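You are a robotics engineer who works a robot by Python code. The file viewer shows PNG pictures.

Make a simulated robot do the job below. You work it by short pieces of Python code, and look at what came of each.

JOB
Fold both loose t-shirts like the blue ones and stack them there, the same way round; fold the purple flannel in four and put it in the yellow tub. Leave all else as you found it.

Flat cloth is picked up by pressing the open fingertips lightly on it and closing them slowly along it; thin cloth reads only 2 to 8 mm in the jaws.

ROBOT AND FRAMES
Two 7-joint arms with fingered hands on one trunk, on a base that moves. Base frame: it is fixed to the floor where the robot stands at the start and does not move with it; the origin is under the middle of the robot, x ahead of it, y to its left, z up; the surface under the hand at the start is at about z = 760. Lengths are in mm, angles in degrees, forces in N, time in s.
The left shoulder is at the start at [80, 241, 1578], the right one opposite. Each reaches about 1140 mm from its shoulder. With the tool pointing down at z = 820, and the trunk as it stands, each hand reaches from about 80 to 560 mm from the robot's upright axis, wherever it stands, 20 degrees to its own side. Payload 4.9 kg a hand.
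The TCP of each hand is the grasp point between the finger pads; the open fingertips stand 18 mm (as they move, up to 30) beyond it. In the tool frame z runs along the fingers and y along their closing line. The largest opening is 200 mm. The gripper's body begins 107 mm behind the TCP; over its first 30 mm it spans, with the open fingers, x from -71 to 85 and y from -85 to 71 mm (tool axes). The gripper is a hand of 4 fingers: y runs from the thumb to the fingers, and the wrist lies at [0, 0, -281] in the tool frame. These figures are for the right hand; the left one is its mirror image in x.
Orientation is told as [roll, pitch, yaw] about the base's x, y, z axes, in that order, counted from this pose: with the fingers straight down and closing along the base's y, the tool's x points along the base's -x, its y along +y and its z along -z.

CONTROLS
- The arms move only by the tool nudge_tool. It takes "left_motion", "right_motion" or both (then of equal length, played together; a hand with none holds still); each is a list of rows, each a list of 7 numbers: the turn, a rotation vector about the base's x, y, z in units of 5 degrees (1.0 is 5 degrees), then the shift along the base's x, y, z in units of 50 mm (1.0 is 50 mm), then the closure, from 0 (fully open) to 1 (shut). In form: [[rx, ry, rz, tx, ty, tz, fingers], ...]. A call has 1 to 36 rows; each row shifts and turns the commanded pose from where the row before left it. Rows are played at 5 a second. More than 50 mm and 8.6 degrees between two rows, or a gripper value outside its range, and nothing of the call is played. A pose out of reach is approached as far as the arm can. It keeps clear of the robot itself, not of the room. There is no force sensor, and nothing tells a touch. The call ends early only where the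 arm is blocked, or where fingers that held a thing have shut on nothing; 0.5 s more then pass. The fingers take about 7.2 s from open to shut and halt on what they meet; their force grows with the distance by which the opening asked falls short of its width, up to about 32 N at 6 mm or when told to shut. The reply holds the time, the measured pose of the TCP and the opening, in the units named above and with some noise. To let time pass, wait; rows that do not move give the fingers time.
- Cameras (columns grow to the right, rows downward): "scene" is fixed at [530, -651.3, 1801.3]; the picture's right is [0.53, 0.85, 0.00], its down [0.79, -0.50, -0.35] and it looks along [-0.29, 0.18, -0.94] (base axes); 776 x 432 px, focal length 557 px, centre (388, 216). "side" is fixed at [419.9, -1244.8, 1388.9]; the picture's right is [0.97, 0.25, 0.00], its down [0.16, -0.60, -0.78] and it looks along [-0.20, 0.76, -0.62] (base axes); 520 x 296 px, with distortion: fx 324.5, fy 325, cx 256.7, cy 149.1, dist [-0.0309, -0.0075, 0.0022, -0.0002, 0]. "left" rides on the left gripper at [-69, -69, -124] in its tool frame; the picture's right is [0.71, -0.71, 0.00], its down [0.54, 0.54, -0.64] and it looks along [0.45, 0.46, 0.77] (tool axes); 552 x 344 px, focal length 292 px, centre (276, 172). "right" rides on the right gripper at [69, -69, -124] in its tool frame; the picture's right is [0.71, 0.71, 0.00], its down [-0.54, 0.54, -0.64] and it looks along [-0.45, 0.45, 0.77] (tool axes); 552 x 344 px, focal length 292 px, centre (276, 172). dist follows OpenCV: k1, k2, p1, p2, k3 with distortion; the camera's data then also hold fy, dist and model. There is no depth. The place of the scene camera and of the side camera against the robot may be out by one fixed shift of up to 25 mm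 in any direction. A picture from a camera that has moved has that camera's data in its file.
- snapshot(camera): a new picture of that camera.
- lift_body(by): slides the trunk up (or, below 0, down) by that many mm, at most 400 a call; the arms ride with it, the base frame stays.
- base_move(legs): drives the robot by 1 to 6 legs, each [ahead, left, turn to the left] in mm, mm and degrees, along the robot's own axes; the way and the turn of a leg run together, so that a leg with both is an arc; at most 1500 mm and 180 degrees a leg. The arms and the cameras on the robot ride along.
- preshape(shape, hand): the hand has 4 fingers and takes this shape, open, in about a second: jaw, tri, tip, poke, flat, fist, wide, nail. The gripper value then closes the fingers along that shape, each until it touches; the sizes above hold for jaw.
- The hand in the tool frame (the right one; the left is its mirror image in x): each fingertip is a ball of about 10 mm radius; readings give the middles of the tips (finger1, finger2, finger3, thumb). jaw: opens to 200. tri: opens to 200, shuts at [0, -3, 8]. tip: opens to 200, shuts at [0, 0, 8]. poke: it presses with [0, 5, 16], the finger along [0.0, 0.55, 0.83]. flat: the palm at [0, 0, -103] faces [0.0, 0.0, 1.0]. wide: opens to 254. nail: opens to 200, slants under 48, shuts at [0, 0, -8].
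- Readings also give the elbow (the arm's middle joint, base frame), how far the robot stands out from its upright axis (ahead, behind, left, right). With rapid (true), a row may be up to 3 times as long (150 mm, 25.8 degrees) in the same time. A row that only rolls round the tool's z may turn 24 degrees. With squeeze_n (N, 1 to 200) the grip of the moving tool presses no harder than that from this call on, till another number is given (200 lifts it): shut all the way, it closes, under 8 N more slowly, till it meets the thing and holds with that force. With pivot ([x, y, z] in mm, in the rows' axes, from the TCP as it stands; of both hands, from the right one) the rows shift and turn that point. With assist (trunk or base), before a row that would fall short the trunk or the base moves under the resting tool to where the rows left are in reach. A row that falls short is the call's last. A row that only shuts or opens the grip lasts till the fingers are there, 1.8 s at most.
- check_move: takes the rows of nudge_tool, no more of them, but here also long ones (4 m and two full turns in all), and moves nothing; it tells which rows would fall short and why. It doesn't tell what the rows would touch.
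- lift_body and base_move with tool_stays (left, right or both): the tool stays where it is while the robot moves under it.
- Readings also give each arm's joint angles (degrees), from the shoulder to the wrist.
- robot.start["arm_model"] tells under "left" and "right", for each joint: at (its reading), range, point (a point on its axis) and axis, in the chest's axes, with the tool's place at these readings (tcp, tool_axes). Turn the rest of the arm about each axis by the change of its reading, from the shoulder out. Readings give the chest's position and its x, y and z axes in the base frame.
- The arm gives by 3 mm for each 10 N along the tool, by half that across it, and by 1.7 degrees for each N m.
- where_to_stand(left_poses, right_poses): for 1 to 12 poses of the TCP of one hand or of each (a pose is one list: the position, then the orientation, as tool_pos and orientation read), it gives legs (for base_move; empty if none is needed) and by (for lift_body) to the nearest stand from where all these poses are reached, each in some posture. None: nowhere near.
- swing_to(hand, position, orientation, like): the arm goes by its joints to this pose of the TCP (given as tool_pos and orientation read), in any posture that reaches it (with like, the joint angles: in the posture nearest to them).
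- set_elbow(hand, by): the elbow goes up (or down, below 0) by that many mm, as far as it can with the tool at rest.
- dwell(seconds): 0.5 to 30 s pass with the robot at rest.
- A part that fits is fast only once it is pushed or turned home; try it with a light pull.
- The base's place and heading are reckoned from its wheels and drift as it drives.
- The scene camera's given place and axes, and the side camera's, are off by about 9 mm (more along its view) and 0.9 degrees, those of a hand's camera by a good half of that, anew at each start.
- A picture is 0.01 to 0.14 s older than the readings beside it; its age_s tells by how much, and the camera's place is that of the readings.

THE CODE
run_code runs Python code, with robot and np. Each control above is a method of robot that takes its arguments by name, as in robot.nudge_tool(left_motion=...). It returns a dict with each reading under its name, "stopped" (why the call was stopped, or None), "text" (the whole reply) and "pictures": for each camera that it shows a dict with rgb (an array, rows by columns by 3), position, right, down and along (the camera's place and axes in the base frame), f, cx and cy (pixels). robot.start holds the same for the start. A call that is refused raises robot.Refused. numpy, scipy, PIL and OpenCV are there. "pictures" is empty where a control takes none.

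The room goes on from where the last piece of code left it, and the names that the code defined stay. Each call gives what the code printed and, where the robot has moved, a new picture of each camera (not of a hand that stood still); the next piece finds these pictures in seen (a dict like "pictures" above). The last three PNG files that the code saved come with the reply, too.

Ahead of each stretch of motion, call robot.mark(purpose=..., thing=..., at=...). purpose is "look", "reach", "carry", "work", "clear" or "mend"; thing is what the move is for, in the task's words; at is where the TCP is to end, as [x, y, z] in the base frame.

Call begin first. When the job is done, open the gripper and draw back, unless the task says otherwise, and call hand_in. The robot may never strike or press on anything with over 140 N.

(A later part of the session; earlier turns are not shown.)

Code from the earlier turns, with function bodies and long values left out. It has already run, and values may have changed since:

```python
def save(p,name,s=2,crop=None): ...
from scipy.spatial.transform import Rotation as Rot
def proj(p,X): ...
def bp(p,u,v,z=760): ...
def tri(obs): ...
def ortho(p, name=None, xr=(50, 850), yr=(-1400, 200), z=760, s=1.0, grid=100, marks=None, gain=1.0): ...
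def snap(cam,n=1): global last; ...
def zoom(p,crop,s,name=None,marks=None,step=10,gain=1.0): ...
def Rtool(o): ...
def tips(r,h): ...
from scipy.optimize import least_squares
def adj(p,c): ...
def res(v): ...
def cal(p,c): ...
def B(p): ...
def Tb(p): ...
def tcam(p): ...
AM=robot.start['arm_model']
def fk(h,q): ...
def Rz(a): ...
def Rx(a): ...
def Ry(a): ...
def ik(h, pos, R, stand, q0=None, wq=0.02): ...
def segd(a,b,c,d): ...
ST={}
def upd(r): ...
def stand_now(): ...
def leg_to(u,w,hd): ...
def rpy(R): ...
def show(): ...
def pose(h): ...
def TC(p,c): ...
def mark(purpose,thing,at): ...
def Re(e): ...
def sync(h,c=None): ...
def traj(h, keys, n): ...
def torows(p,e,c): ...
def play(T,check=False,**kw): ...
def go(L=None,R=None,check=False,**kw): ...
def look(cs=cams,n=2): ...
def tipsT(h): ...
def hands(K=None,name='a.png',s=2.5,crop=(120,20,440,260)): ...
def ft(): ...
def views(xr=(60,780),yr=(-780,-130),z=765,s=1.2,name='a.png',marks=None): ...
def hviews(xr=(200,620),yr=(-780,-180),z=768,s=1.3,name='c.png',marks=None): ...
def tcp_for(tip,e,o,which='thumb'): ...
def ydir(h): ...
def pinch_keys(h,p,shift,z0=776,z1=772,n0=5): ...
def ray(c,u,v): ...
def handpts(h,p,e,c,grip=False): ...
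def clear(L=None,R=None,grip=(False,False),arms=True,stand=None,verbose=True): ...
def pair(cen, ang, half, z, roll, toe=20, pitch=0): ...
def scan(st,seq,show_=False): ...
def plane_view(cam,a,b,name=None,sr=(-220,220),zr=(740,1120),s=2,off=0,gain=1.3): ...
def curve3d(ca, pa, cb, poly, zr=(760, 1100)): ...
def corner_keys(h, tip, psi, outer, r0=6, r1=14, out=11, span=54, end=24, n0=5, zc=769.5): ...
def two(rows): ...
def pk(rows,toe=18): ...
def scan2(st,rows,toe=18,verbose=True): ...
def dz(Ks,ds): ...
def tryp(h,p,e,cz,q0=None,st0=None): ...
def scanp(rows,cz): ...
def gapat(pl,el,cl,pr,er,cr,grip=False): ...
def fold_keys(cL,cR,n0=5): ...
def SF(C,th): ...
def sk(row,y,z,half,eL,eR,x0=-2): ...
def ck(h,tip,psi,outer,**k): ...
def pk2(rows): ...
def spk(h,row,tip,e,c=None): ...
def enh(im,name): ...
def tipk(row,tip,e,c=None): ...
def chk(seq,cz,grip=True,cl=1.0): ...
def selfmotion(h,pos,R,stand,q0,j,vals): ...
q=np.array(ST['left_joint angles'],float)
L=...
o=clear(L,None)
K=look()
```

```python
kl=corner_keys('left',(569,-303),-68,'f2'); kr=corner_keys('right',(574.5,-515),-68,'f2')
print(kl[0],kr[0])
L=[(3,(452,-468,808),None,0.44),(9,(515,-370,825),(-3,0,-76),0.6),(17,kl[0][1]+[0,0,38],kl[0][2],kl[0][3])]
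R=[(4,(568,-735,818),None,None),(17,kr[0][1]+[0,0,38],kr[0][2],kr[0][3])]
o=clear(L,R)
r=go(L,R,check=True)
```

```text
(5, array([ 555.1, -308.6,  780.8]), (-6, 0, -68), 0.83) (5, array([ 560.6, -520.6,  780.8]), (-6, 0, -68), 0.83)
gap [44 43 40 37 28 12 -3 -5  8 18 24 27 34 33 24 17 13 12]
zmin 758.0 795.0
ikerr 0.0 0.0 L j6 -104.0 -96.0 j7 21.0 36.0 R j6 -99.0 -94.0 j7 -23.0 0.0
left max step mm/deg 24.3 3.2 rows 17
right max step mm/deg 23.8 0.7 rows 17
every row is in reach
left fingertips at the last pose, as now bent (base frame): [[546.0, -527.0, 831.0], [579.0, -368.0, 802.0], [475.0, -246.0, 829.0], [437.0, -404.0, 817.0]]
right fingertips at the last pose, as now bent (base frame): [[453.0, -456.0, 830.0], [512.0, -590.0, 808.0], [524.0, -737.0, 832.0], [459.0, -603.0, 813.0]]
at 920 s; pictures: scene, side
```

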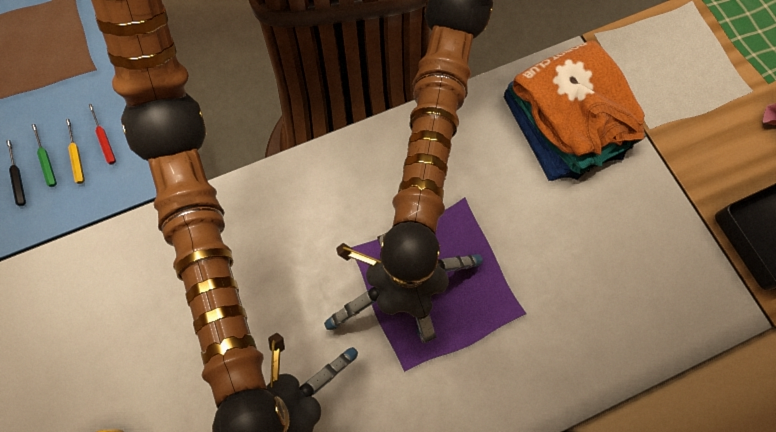

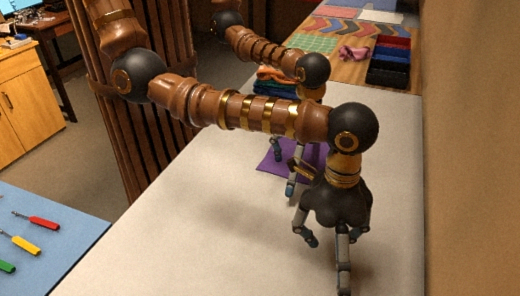

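```python
L=[(3,(455,-465,808),None,0.44),(8,(528,-365,825),(-3,0,-74),0.58),(17,kl[0][1]+[0,0,38],kl[0][2],kl[0][3])]
R=[(5,None,None,None),(17,kr[0][1]+[0,0,38],kr[0][2],kr[0][3])]
o=clear(L,R)
if o[:,1].min()>8 and o[:,4:6].max()<2:
    mark('reach','purple flannel',kl[0][1]+[0,0,38])
    r=go(L,R)
    K=look(); hands(K,'a.png')
```

```text
gap [44 43 38 34 21 15 35 58 66 63 61 59 56 44 33 21 14 12]
zmin 758.0 795.0
ikerr 0.0 0.0 L j6 -104.0 -96.0 j7 21.0 36.0 R j6 -99.0 -94.0 j7 -23.0 0.0
left max step mm/deg 32.0 4.5 rows 17
right max step mm/deg 27.8 0.7 rows 17
left err [ 0.3 -0.6 -0.2]
right err [ 0.3 -0.4 -0.3]
left T [ 555.4 -309.2  818.6] rpy [ -6.   -0.1 -68.2] w 38.0 q [ -58.   18.   73.   94.  -15. -104.   21.] elb [ 165. -302. 1078.]
right T [ 560.9 -521.1  818.5] rpy [ -5.9   0.  -68.3] w 35.6 q [ -5.  27. -34.  70.  14. -99.  -0.] elb [ 194. -655. 1118.]
t 924.5 stand [ -54.3 -382.2  -14.9 1499.7] stopped None
at 924 s; pictures: scene, right, left, side, a.png
```

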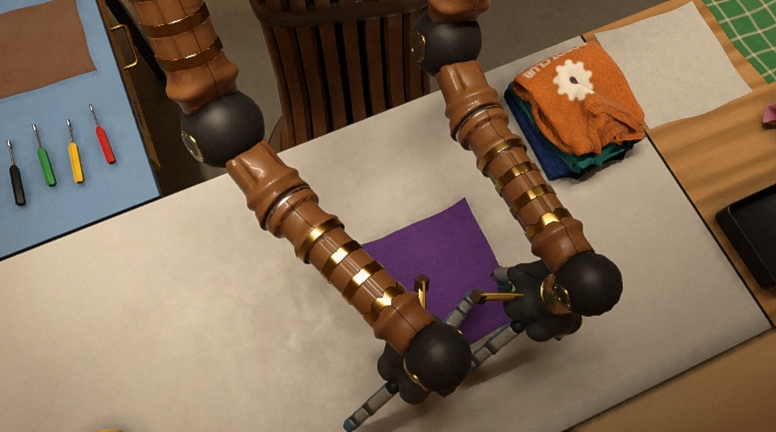

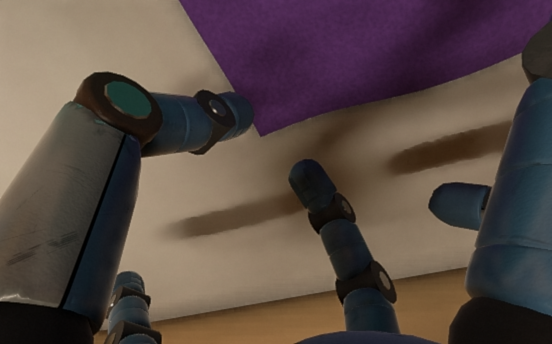

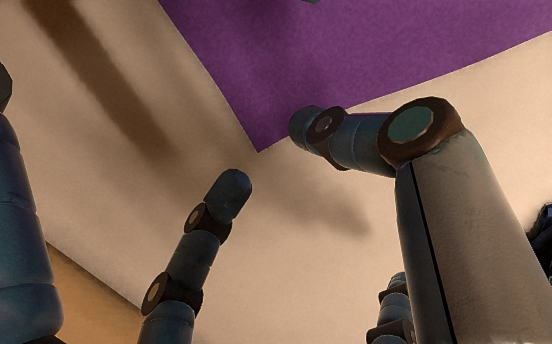

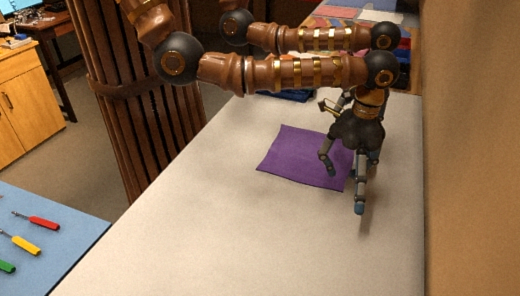

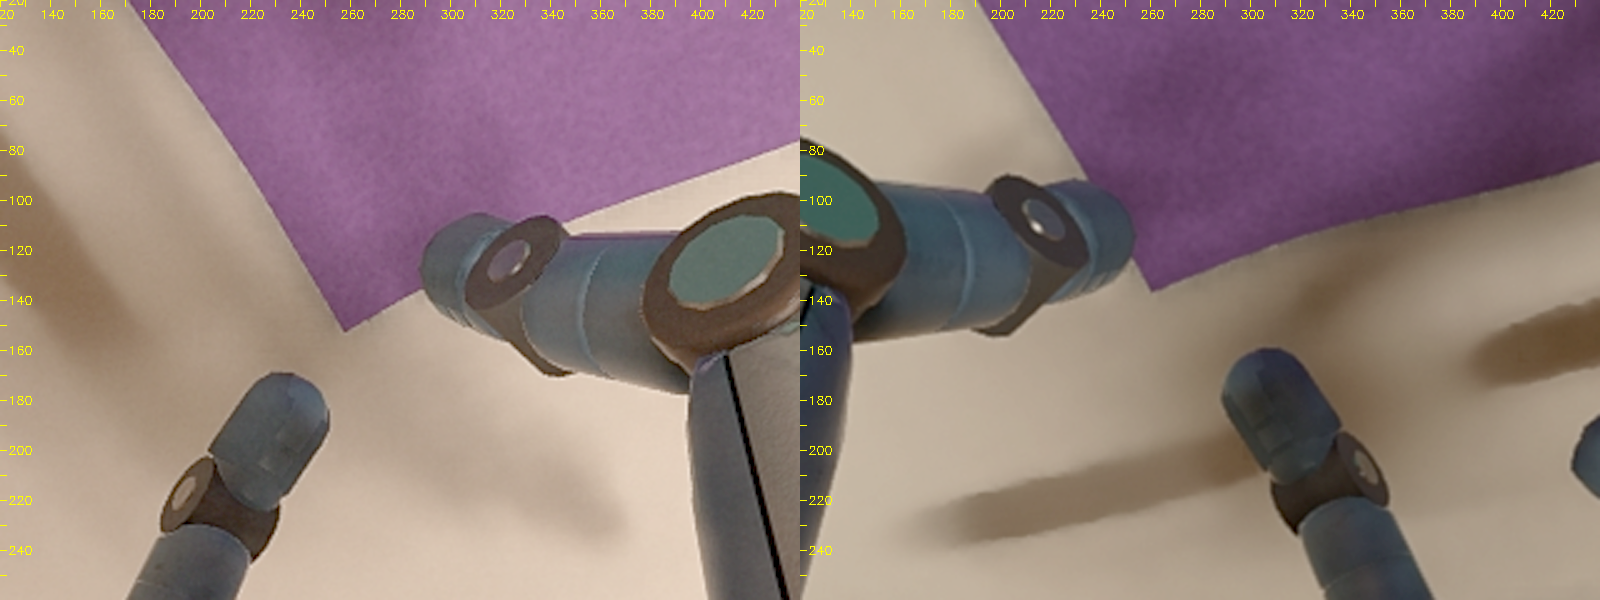

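```python
cl=bp(K['left'],257.5,153,764); cr=bp(K['right'],260,137,764); print(cl,cr, bp(K['left'],243,125,764), bp(K['right'],300,121,764))
kl=corner_keys('left',(cl[0],cl[1]-9),-68,'f2',n0=4); kr=corner_keys('right',(cr[0]-1,cr[1]+26),-68,'f2',n0=4)
print(kl,kr)
o=clear(kl,kr); o=clear(kl,kr,grip=(True,True))
```

```text
[ 567.9 -290.1  764. ] [ 571.7 -539.9  764. ] [ 567.4 -314.4  764. ] [ 570.2 -508.9  764. ]
[(4, array([ 554. , -304.7,  780.8]), (-6, 0, -68), 0.83), (8, array([ 546. , -308. ,  778.1]), (-8.399999999999999, 0, -68), 0.915), (12, array([ 537.5, -311.4,  777.9]), (-14, 0, -68), 1.0), (16, None, None, 1.0)] [(4, array([ 556.8, -519.5,  780.8]), (-6, 0, -68), 0.83), (8, array([ 548.8, -522.7,  778.1]), (-8.399999999999999, 0, -68), 0.915), (12, array([ 540.4, -526.2,  777.9]), (-14, 0, -68), 1.0), (16, None, None, 1.0)]
gap [12 12 13 13 14 14 14 15 16 18 20 22 22 22 22 22 22]
zmin 755.0 755.0
ikerr 0.0 0.0 L j6 -104.0 -99.0 j7 18.0 21.0 R j6 -99.0 -94.0 j7 -0.0 0.0
gap [21 21 22 22 22 22 22 22 23 23 23 24 24 24 24 24 24]
zmin 755.0 755.0
ikerr 0.0 0.0 L j6 -104.0 -99.0 j7 18.0 21.0 R j6 -99.0 -94.0 j7 -0.0 0.0
at 924 s; pictures: none, as the robot has not moved
```

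```python
kl=corner_keys('left',(cl[0],cl[1]-9),-68,'f2',r0=2.5,r1=6,out=8,n0=4); kr=corner_keys('right',(cr[0]-1,cr[1]+26),-68,'f2',r0=2.5,r1=6,out=8,n0=4)
o=clear(kl,kr)
if o[:,1].min()>5:
    mark('reach','purple flannel',kl[2][1])
    r=go(kl,kr,squeeze_n=9)
    K=look(); hands(K,'a.png'); print(tipsT('left'),tipsT('right'))
```

```text
gap [12 12 11 10 10 10 10 11 11 12 12 13 14 14 14 14 14]
zmin 755.0 755.0
ikerr 0.0 0.0 L j6 -104.0 -97.0 j7 21.0 25.0 R j6 -99.0 -92.0 j7 -1.0 -0.0
left max step mm/deg 13.6 1.2 rows 16
right max step mm/deg 13.7 1.2 rows 16
left err [ 0.3 -0.5  0.2]
right err [-0.1 -0.5  0.6]
left T [ 536.6 -312.4  776.8] rpy [ -5.9  -0.1 -68.1] w 21.2 q [-64.  14.  76.  90. -12. -99.  24.] elb [ 147. -282. 1070.]
right T [ 539.  -527.1  777.2] rpy [ -5.9   0.1 -68.4] w 19.2 q [ -4.  24. -34.  69.  13. -95.  -1.] elb [ 173. -655. 1106.]
t 928.3 stand [ -54.4 -382.2  -14.9 1500.5] stopped None
[[ 582.7 -427.9  773.7]
 [ 546.2 -308.3  773.9]
 [ 490.4 -198.8  772.5]
 [ 524.  -318.   774.1]] [[ 493.1 -412.3  774.1]
 [ 548.9 -523.6  772.9]
 [ 581.3 -635.7  770.6]
 [ 527.2 -530.6  774.2]]
at 928 s; pictures: scene, right, left, side, a.png
```

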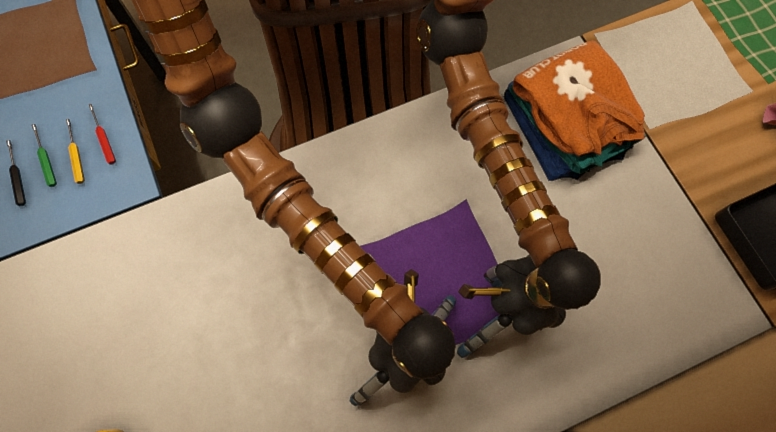

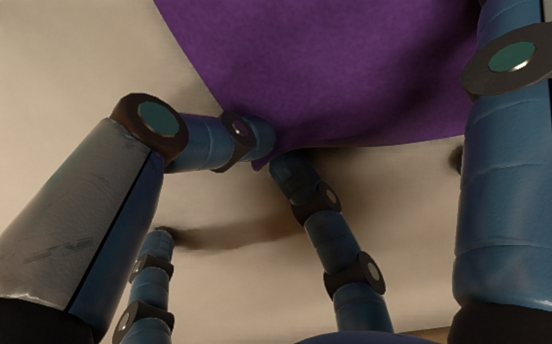

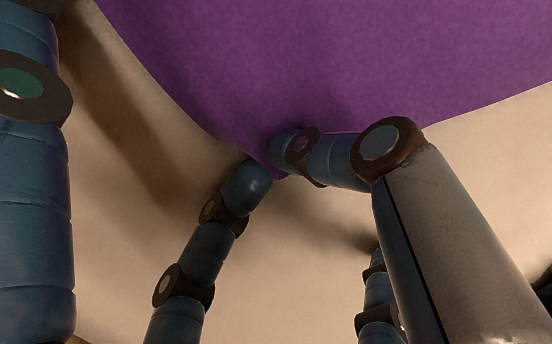

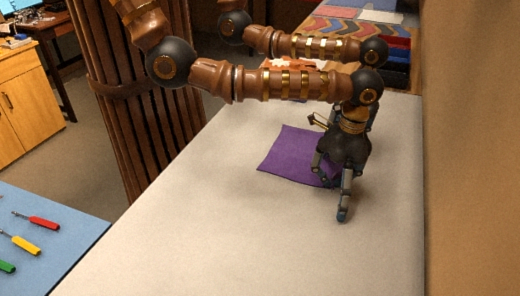

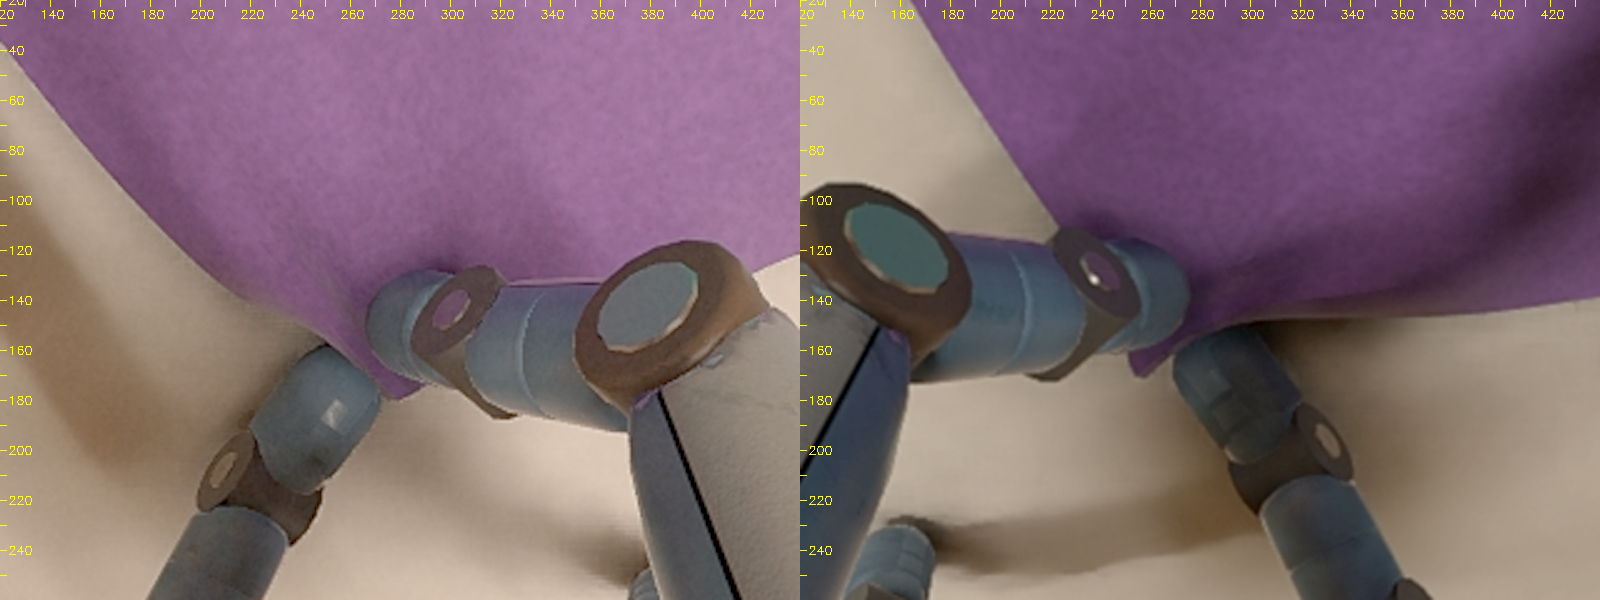

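```python
def fl(rows,wl=-311,wr=-527):
    L=[];R=[]
    for row,u,z,ro,ps,pi in rows:
        L.append(tipk(row,(u,wl,z),(ro,-pi,ps))); R.append(tipk(row,(u+3,wr,z),(ro,pi,ps)))
    return L,R
arc=[(3,531,803,-6,-68,0),(7,497,848,-2,-70,2),(11,445,868,6,-72,4),(15,392,848,14,-74,5),(18,362,810,19,-75,5),(21,351,787,20,-75,3)]
L,R=fl(arc); o=clear(L,R,grip=(True,True))
print(Re((0,5,-90))[:,2])
L,R=fl([a[:5]+(-a[5],) for a in arc]); o=clear(L,R,grip=(True,True))
```

```text
gap [22 22 23 23 25 25 25 26 26 27 27 27 26 26 25 25 24 24 23 22 21 21]
zmin 756.0 756.0
ikerr 0.0 0.0 L j6 -108.0 -82.0 j7 24.0 84.0 R j6 -106.0 -75.0 j7 -15.0 -1.0
[-0.   0.1 -1. ]
gap [22 22 23 23 22 20 18 15 14 12 10  8  7  6  5  4  3  2  2  3  6  8]
zmin 756.0 756.0
ikerr 0.0 0.0 L j6 -110.0 -91.0 j7 24.0 85.0 R j6 -106.0 -73.0 j7 -11.0 0.0
at 928 s; pictures: none, as the robot has not moved
```

```python
L,R=fl(arc[:3])
mark('work','purple flannel',(351,-311,795))
r=go(L,R)
K=look(); hands(K,'a.png',s=1.6,crop=(0,0,552,344))
x,y=proj(K['side'],np.array([440,-420,810.])).astype(int)
zoom(K['side'],(x-70,y-60,x+70,y+50),7,'b.png',gain=1.5)
```

```text
left max step mm/deg 18.7 2.8 rows 11
right max step mm/deg 18.7 2.9 rows 11
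left err [ 0.7 -0.7 -0.5]
right err [-0.1 -0.6 -0.2]
left T [ 444.7 -311.4  875.4] rpy [  6.   -4.3 -71.9] w 20.8 q [-76. -23.  52. 122.  15. -99.  64.] elb [ 120.  -18. 1079.]
right T [ 447.3 -528.3  875.7] rpy [  6.1   4.1 -72.3] w 19.2 q [   6.    4.  -31.  106.    7. -104.   -5.] elb [  28. -639. 1057.]
t 931.0 stand [ -54.4 -382.2  -14.9 1500.2] stopped None
at 932 s; pictures: scene, right, left, side, a.png, b.png
```

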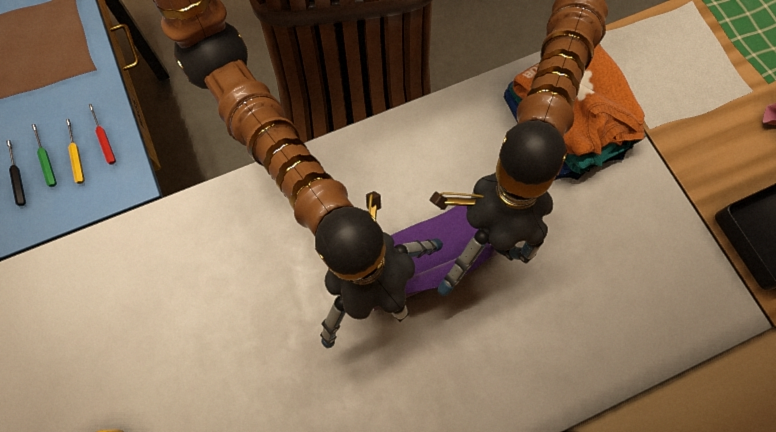

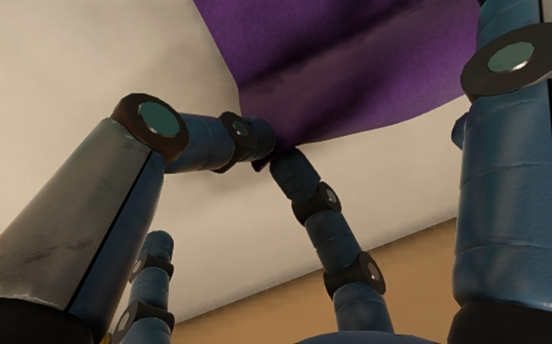

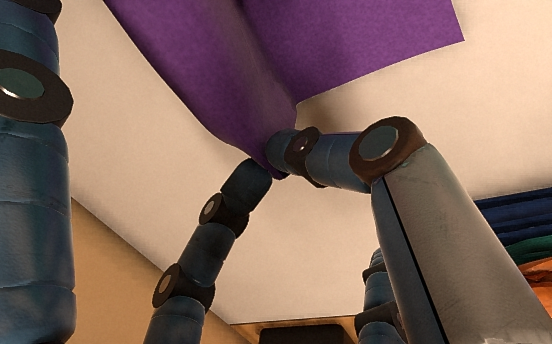

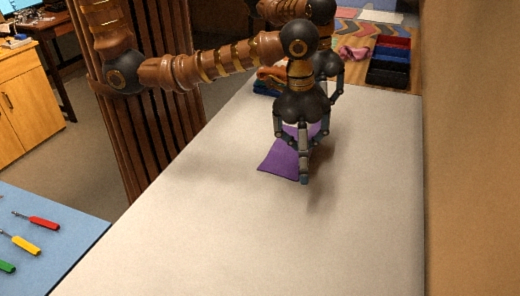

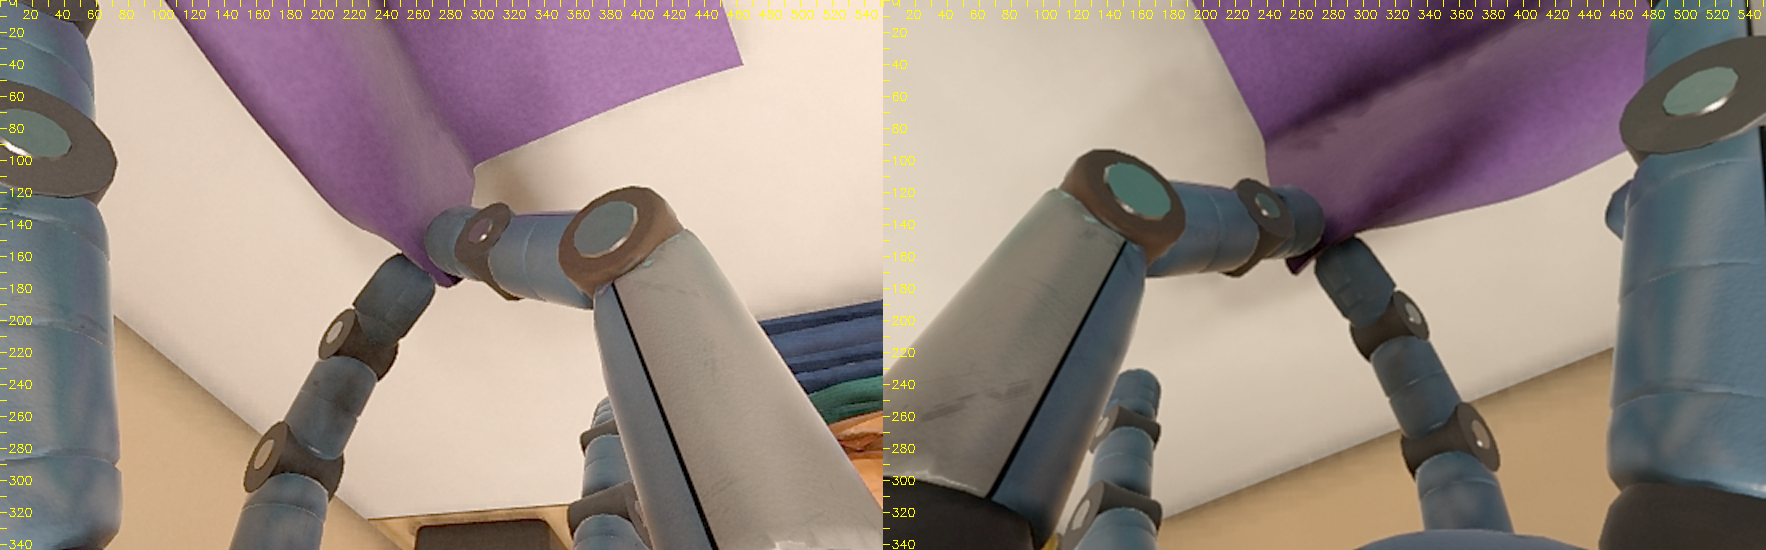

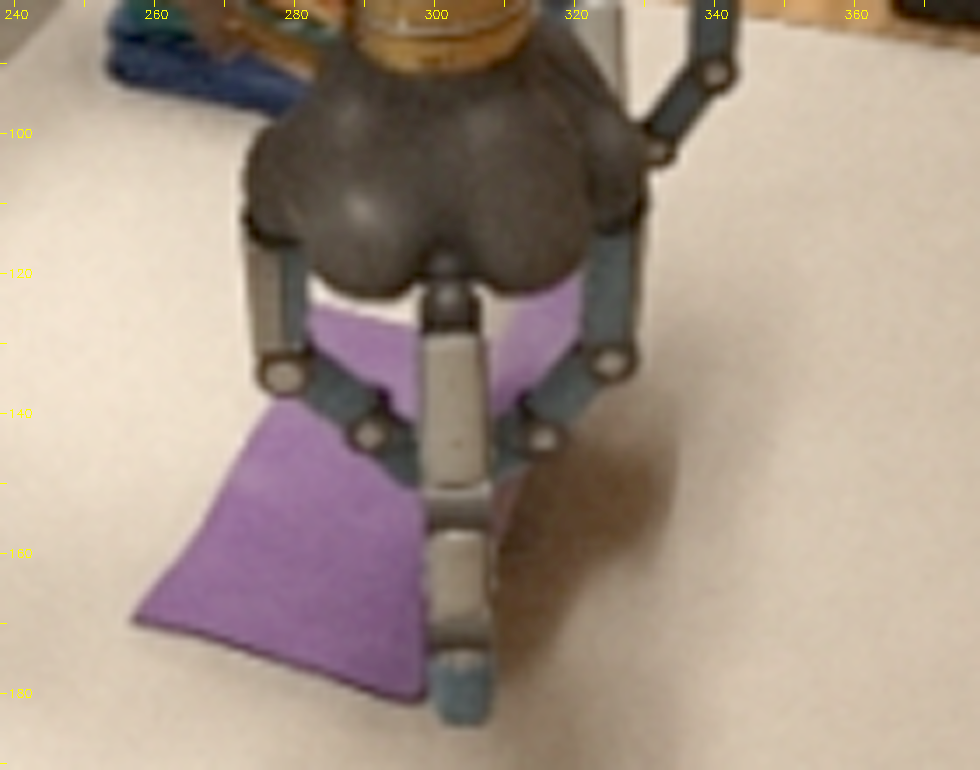

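```python
print(bp(K['left'],464,41,764),bp(K['left'],296,103,764),bp(K['side'],257,169.5,764),bp(K['side'],298,181,764),bp(K['right'],240,88,764))
hands(K,'a.png',s=5,crop=(200,90,360,220))
print(tipsT('left'),tipsT('right'))
print(proj(K['left'],tipsT('left')[[1,3]]),proj(K['right'],tipsT('right')[[1,3]]))
for h,(x,y) in (('left',(280,179)),('right',(259,170))):
    p,Rm=pose(h); c=K[h]; d=ray(c,x,y); n=Rm[:,1]; X=c['position']+d*((p-c['position'])@n)/(d@n); print(h,Rm.T@(X-p))
for h,pts in (('left',[(240,152),(205,128)]),('right',[(310,143),(380,129)])):
  for x,y in pts:
    p,Rm=pose(h); c=K[h]; d=ray(c,x,y); n=Rm[:,1]; X=c['position']+d*((p-c['position'])@n)/(d@n); print(h,Rm.T@(X-p))
```

```text
[ 319.1 -290.9  764. ] [ 445.  -292.1  764. ] [ 326.9 -543.2  764. ] [ 449.3 -545.3  764. ] [ 451.5 -546.   764. ]
[[ 483.7 -429.3  881.5]
 [ 454.8 -307.7  873.6]
 [ 407.2 -195.3  862.1]
 [ 432.7 -316.3  870. ]] [[ 410.1 -410.5  881.3]
 [ 458.  -525.1  873.7]
 [ 483.2 -638.4  861. ]
 [ 436.  -530.4  870.4]]
[[253.3 178.6]
 [283.5 151.4]] [[284.9 166.4]
 [256.5 139.3]]
left [10.8  0.   2.5]
right [-9.3 -0.  -1.6]
left [-17.8   0.   -0.7]
left [-38.8   0.   -2.8]
right [ 25.5  -0.  -12. ]
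right [ 55.3   0.  -34.2]
at 932 s; pictures: a.png
```

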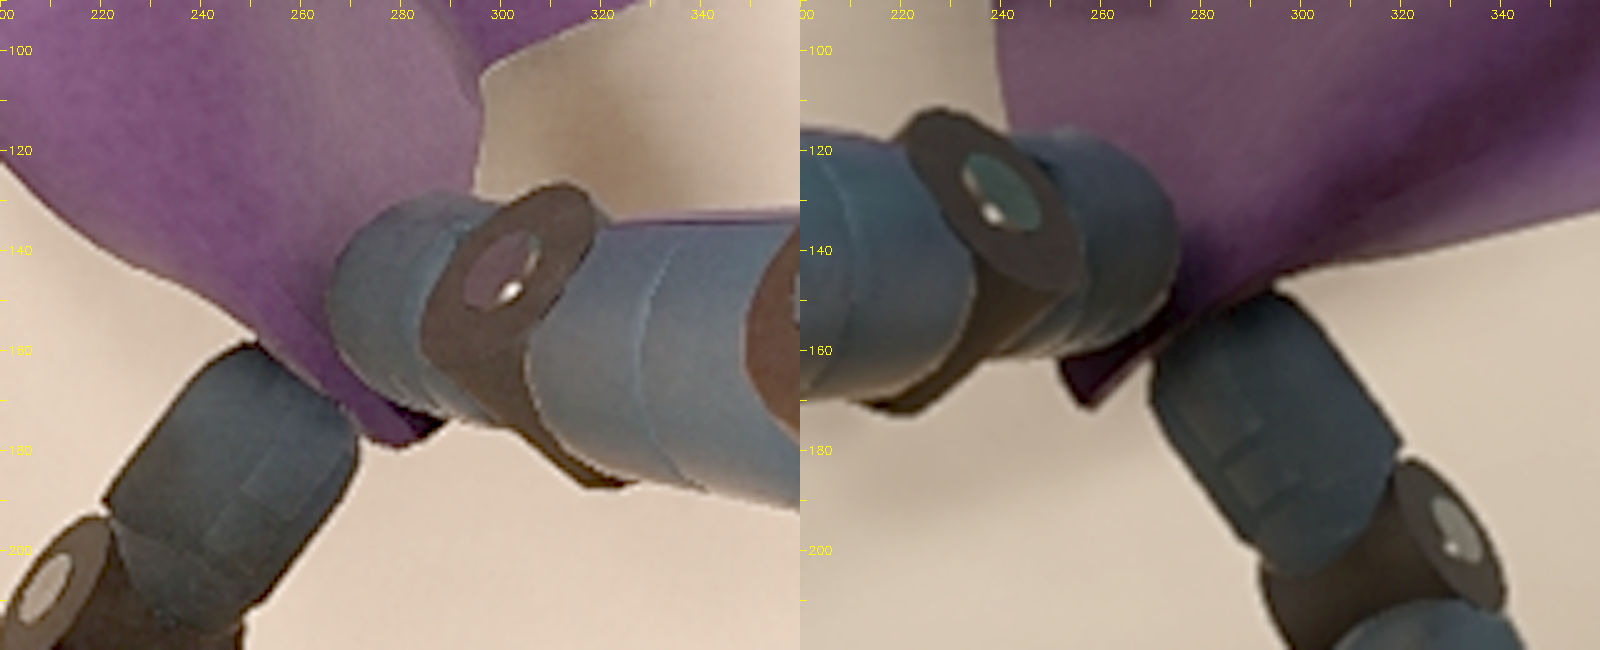

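```python
def fl2(rows):
    L=[];R=[]
    for row,u,z,ro,ps,pi,wl,wr,*c in rows:
        c=c[0] if c else None
        L.append(tipk(row,(u,wl,z),(ro,-pi,ps),c)); R.append(tipk(row,(u+5,wr,z),(ro,pi,ps),c))
    return L,R
L,R=fl2([(4,392,864,12,-74,5,-309,-529),(8,349,828,17,-76,5,-307,-530),(11,333,797,18,-77,4,-305,-530),(13,329,784,18,-77,2,-305,-530)])
o=clear(L,R,grip=(True,True))
if o[:,1].min()>5 and o[:,4:6].max()<2:
    r=go(L,R)
    K=look(); hands(K,'a.png',s=1.6,crop=(0,0,552,344))
    x,y=proj(K['side'],np.array([380,-440,790.])).astype(int)
    zoom(K['side'],(x-70,y-60,x+70,y+50),7,'b.png',gain=1.5)
    ortho(K['scene'],'c.png',xr=(200,550),yr=(-650,-200),z=768,s=2.4,grid=50,gain=1.4)
```

```text
gap [27 27 28 28 29 27 25 23 22 20 19 18 18 18]
zmin 769.0 769.0
ikerr 0.0 0.0 L j6 -99.0 -82.0 j7 65.0 85.0 R j6 -104.0 -76.0 j7 -13.0 -4.0
left max step mm/deg 17.8 2.1 rows 13
right max step mm/deg 17.1 2.2 rows 13
left err [-0.  -0.5 -0.3]
right err [-0.  -0.3  0.5]
left T [ 326.5 -305.8  791.3] rpy [ 18.   -2.2 -77.2] w 20.8 q [-74. -36.  22. 122.  -5. -84.  85.] elb [  95.   63. 1117.]
right T [ 331.6 -531.1  792.1] rpy [ 18.    1.8 -77.1] w 19.2 q [  7. -23. -24. 115.  -3. -76. -14.] elb [-166. -566. 1074.]
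t 934.5 stand [ -54.3 -382.2  -14.9 1500. ] stopped None
at 935 s; pictures: scene, right, left, side, a.png, b.png, c.png
```

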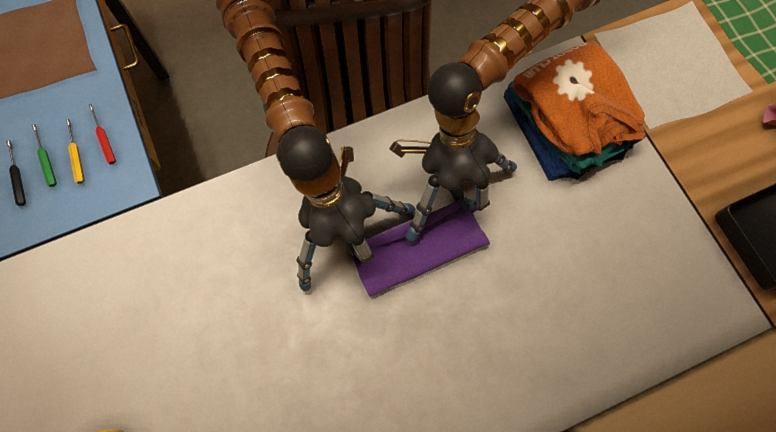

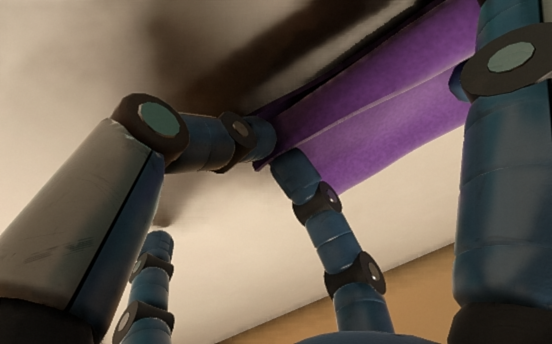

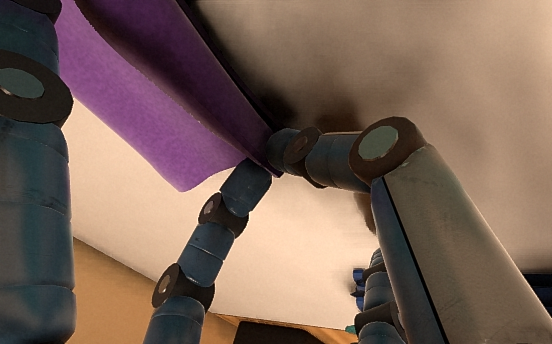

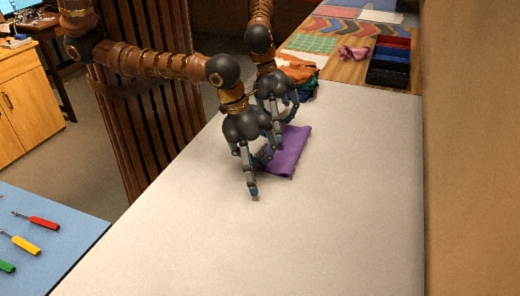

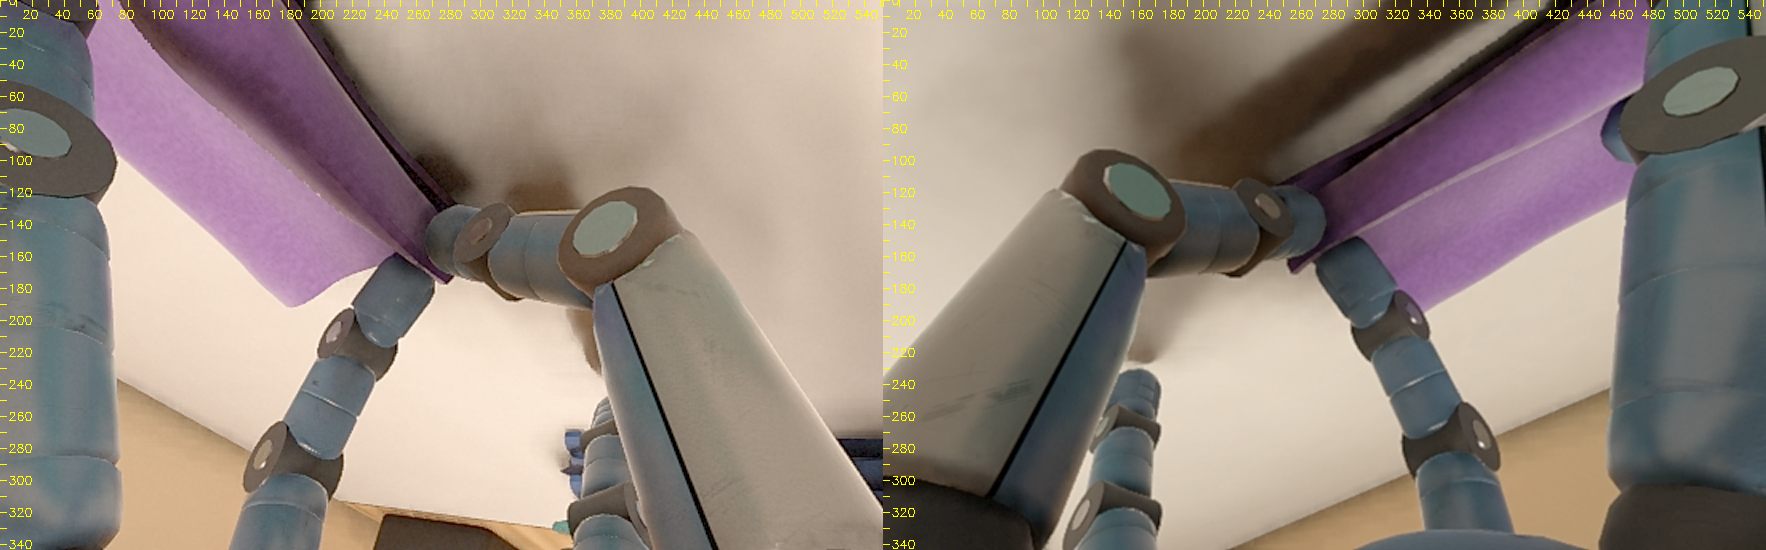

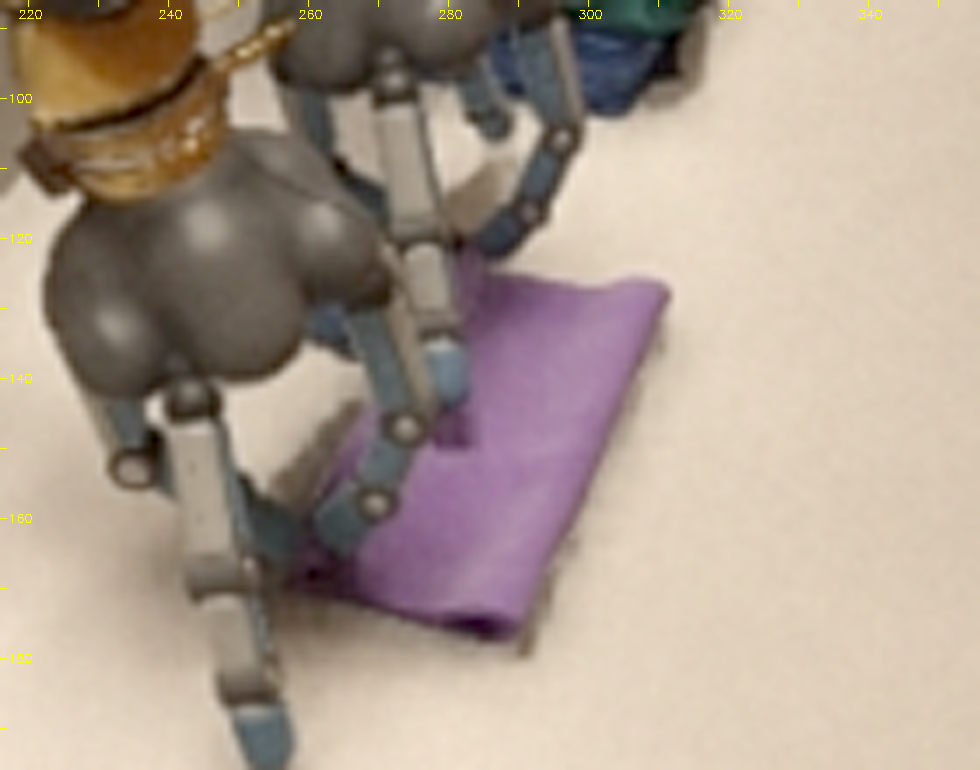

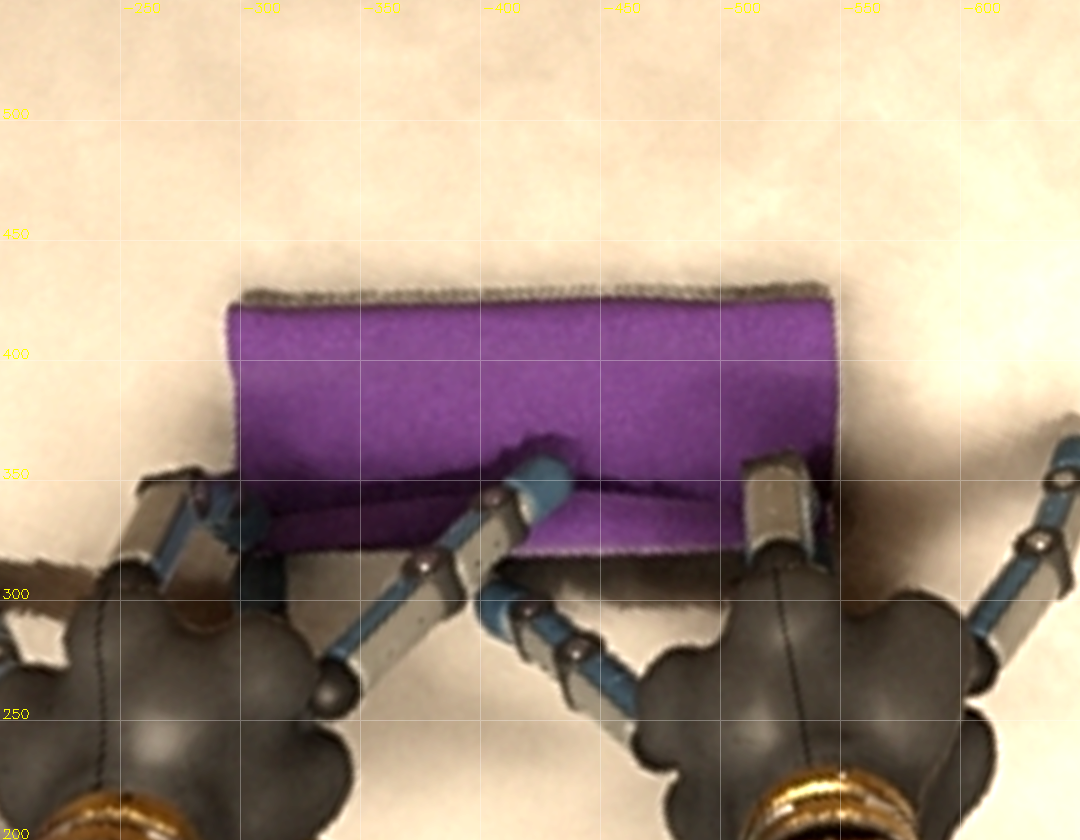

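```python
print(bp(K['left'],275,122,763),bp(K['left'],187,0,763),bp(K['right'],255,111,763),bp(K['right'],420,2,763))
L,R=fl2([(3,350,812,18,-77,4,-306,-530),(6,385,846,16,-77,4,-306,-530),(9,367,823,20,-77,4,-305,-530),(12,353,798,22,-77,3,-305,-530)])
o=clear(L,R,grip=(True,True))
if o[:,1].min()>5 and o[:,4:6].max()<2:
    mark('mend','purple flannel',(350,-305,805))
    r=go(L,R)
    K=look(); hands(K,'a.png',s=1.6,crop=(0,0,552,344))
    x,y=proj(K['side'],np.array([380,-440,790.])).astype(int)
    zoom(K['side'],(x-70,y-60,x+70,y+50),7,'b.png',gain=1.5)
    ortho(K['scene'],'c.png',xr=(200,550),yr=(-650,-200),z=768,s=2.4,grid=50,gain=1.4)
```

```text
[ 323.6 -314.9  763. ] [ 324.  -385.7  763. ] [ 322.8 -528.3  763. ] [ 322.7 -432.6  763. ]
gap [18 18 18 18 18 18 18 18 18 18 18 17 17]
zmin 769.0 769.0
ikerr 0.0 0.0 L j6 -89.0 -83.0 j7 77.0 86.0 R j6 -90.0 -74.0 j7 -14.0 -9.0
left max step mm/deg 20.6 1.7 rows 12
right max step mm/deg 20.6 1.7 rows 12
left err [ 0.  -0.7 -0.9]
right err [-0.2 -0.1  0.1]
left T [ 350.  -306.   804.5] rpy [ 22.   -2.9 -77. ] w 20.8 q [-75. -36.  23. 122.  -9. -83.  86.] elb [  97.   63. 1116.]
right T [ 354.9 -531.1  805.5] rpy [ 21.7   3.1 -77.2] w 19.2 q [  8. -22. -24. 116.  -0. -74. -14.] elb [-158. -569. 1072.]
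t 937.4 stand [ -54.3 -382.2  -14.9 1500.1] stopped None
at 937 s; pictures: scene, right, left, side, a.png, b.png, c.png
```

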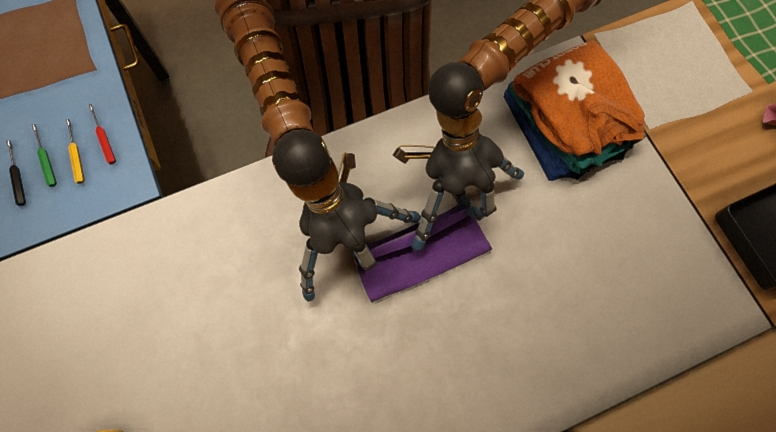

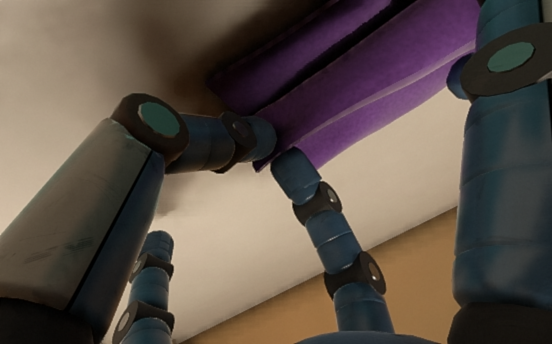

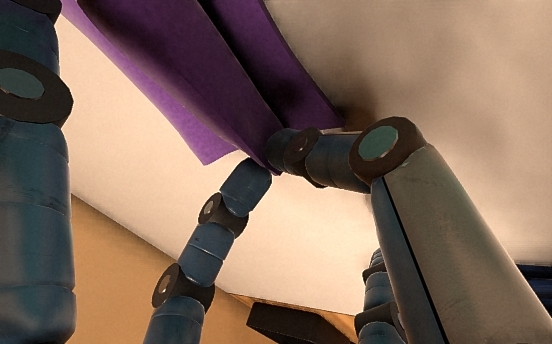

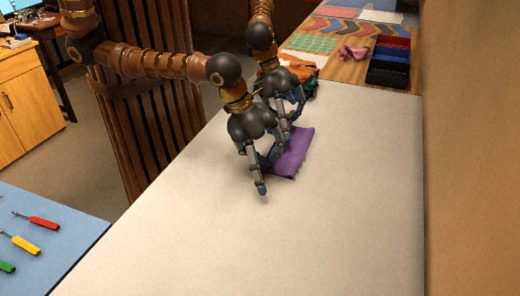

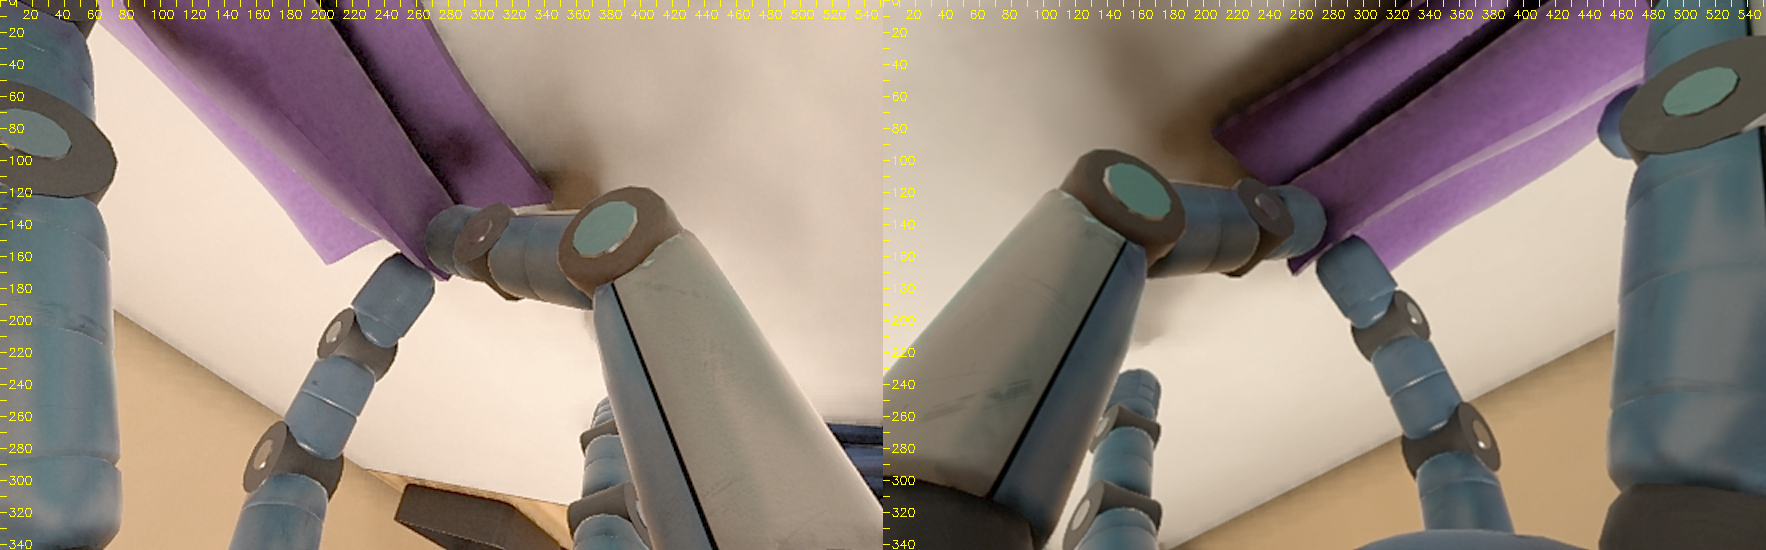

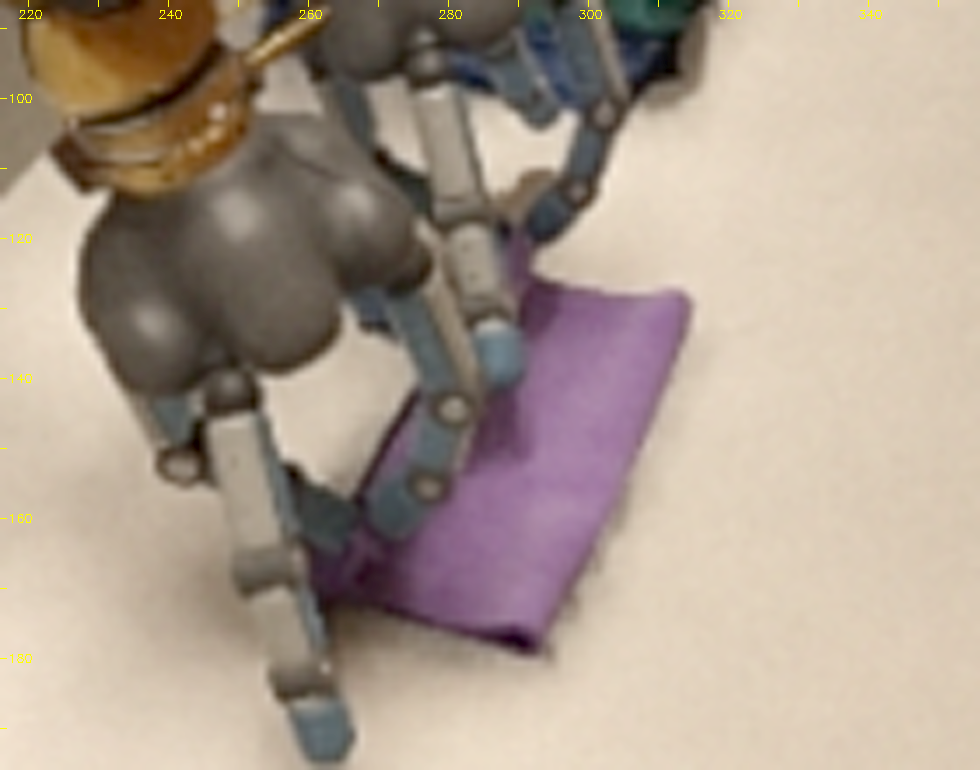

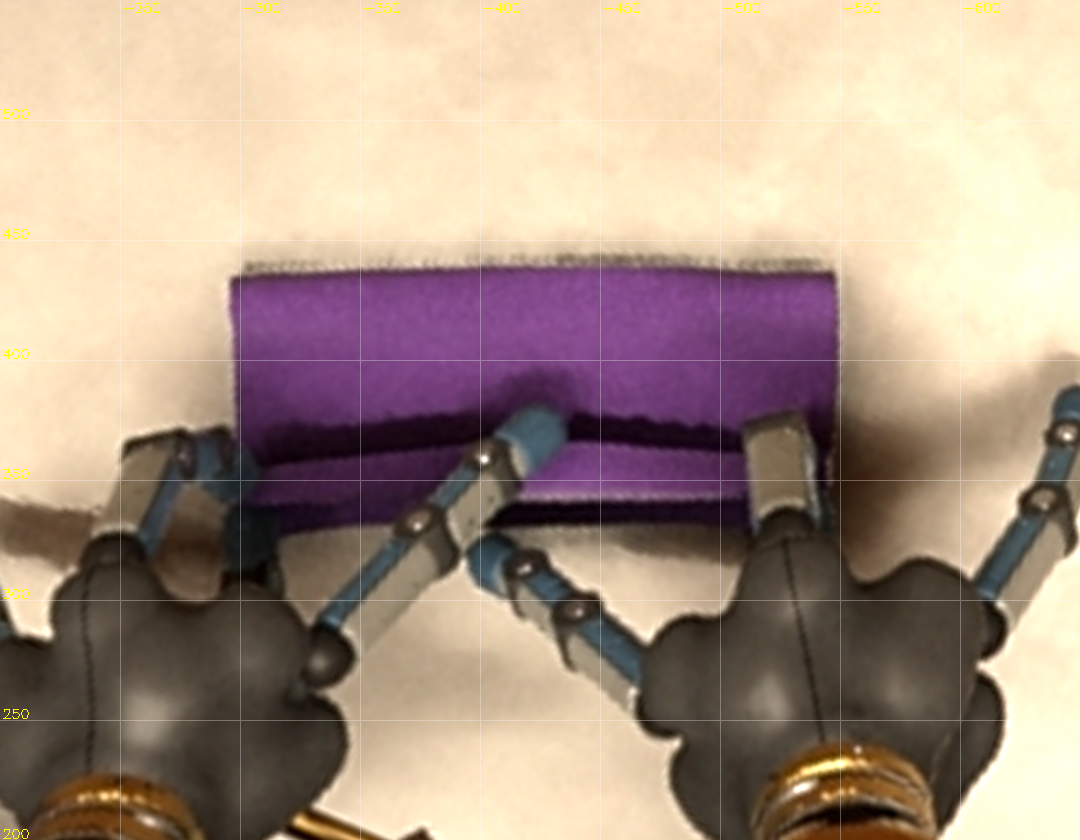

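```python
Lc,Rc,Sc,Sd=K['left'],K['right'],K['scene'],K['side']
print('lower',bp(Lc,345,126,763),bp(Lc,300,70,763),bp(Lc,263,2,763),bp(Rc,208,83,763),bp(Rc,320,2,763))
print('crease',bp(Lc,204,165,773),bp(Lc,150,100,773),bp(Rc,322,169,773),bp(Rc,460,83,773))
for z in(775,785,795): print(z,'Jbase',bp(Lc,280,125,z),bp(Lc,200,5,z),'edge',bp(Lc,250,155,z+10),bp(Lc,130,45,z+10),bp(Rc,400,100,z+10))
hands(K,'a.png',s=3.2,crop=(130,0,400,220))
```

```text
lower [ 319.6 -290.9  763. ] [ 327.1 -332.3  763. ] [ 326.5 -367.7  763. ] [ 324.6 -538.8  763. ] [ 326.7 -470.1  763. ]
crease [ 435.4 -291.8  773. ] [ 425.6 -354.3  773. ] [ 442.3 -521.9  773. ] [ 437.6 -407.3  773. ]
775 Jbase [ 348.5 -311.3  775. ] [ 346.7 -381.4  775. ] edge [ 373.3 -302.4  785. ] [ 387.8 -385.3  785. ] [ 400.  -453.5  785. ]
785 Jbase [ 340.5 -318.2  785. ] [ 338.8 -382.2  785. ] edge [ 362.2 -310.8  795. ] [ 375.4 -385.9  795. ] [ 385.8 -457.   795. ]
795 Jbase [ 332.5 -325.1  795. ] [ 331.  -383.1  795. ] edge [ 351.1 -319.2  805. ] [ 362.9 -386.4  805. ] [ 371.7 -460.5  805. ]
at 937 s; pictures: a.png
```

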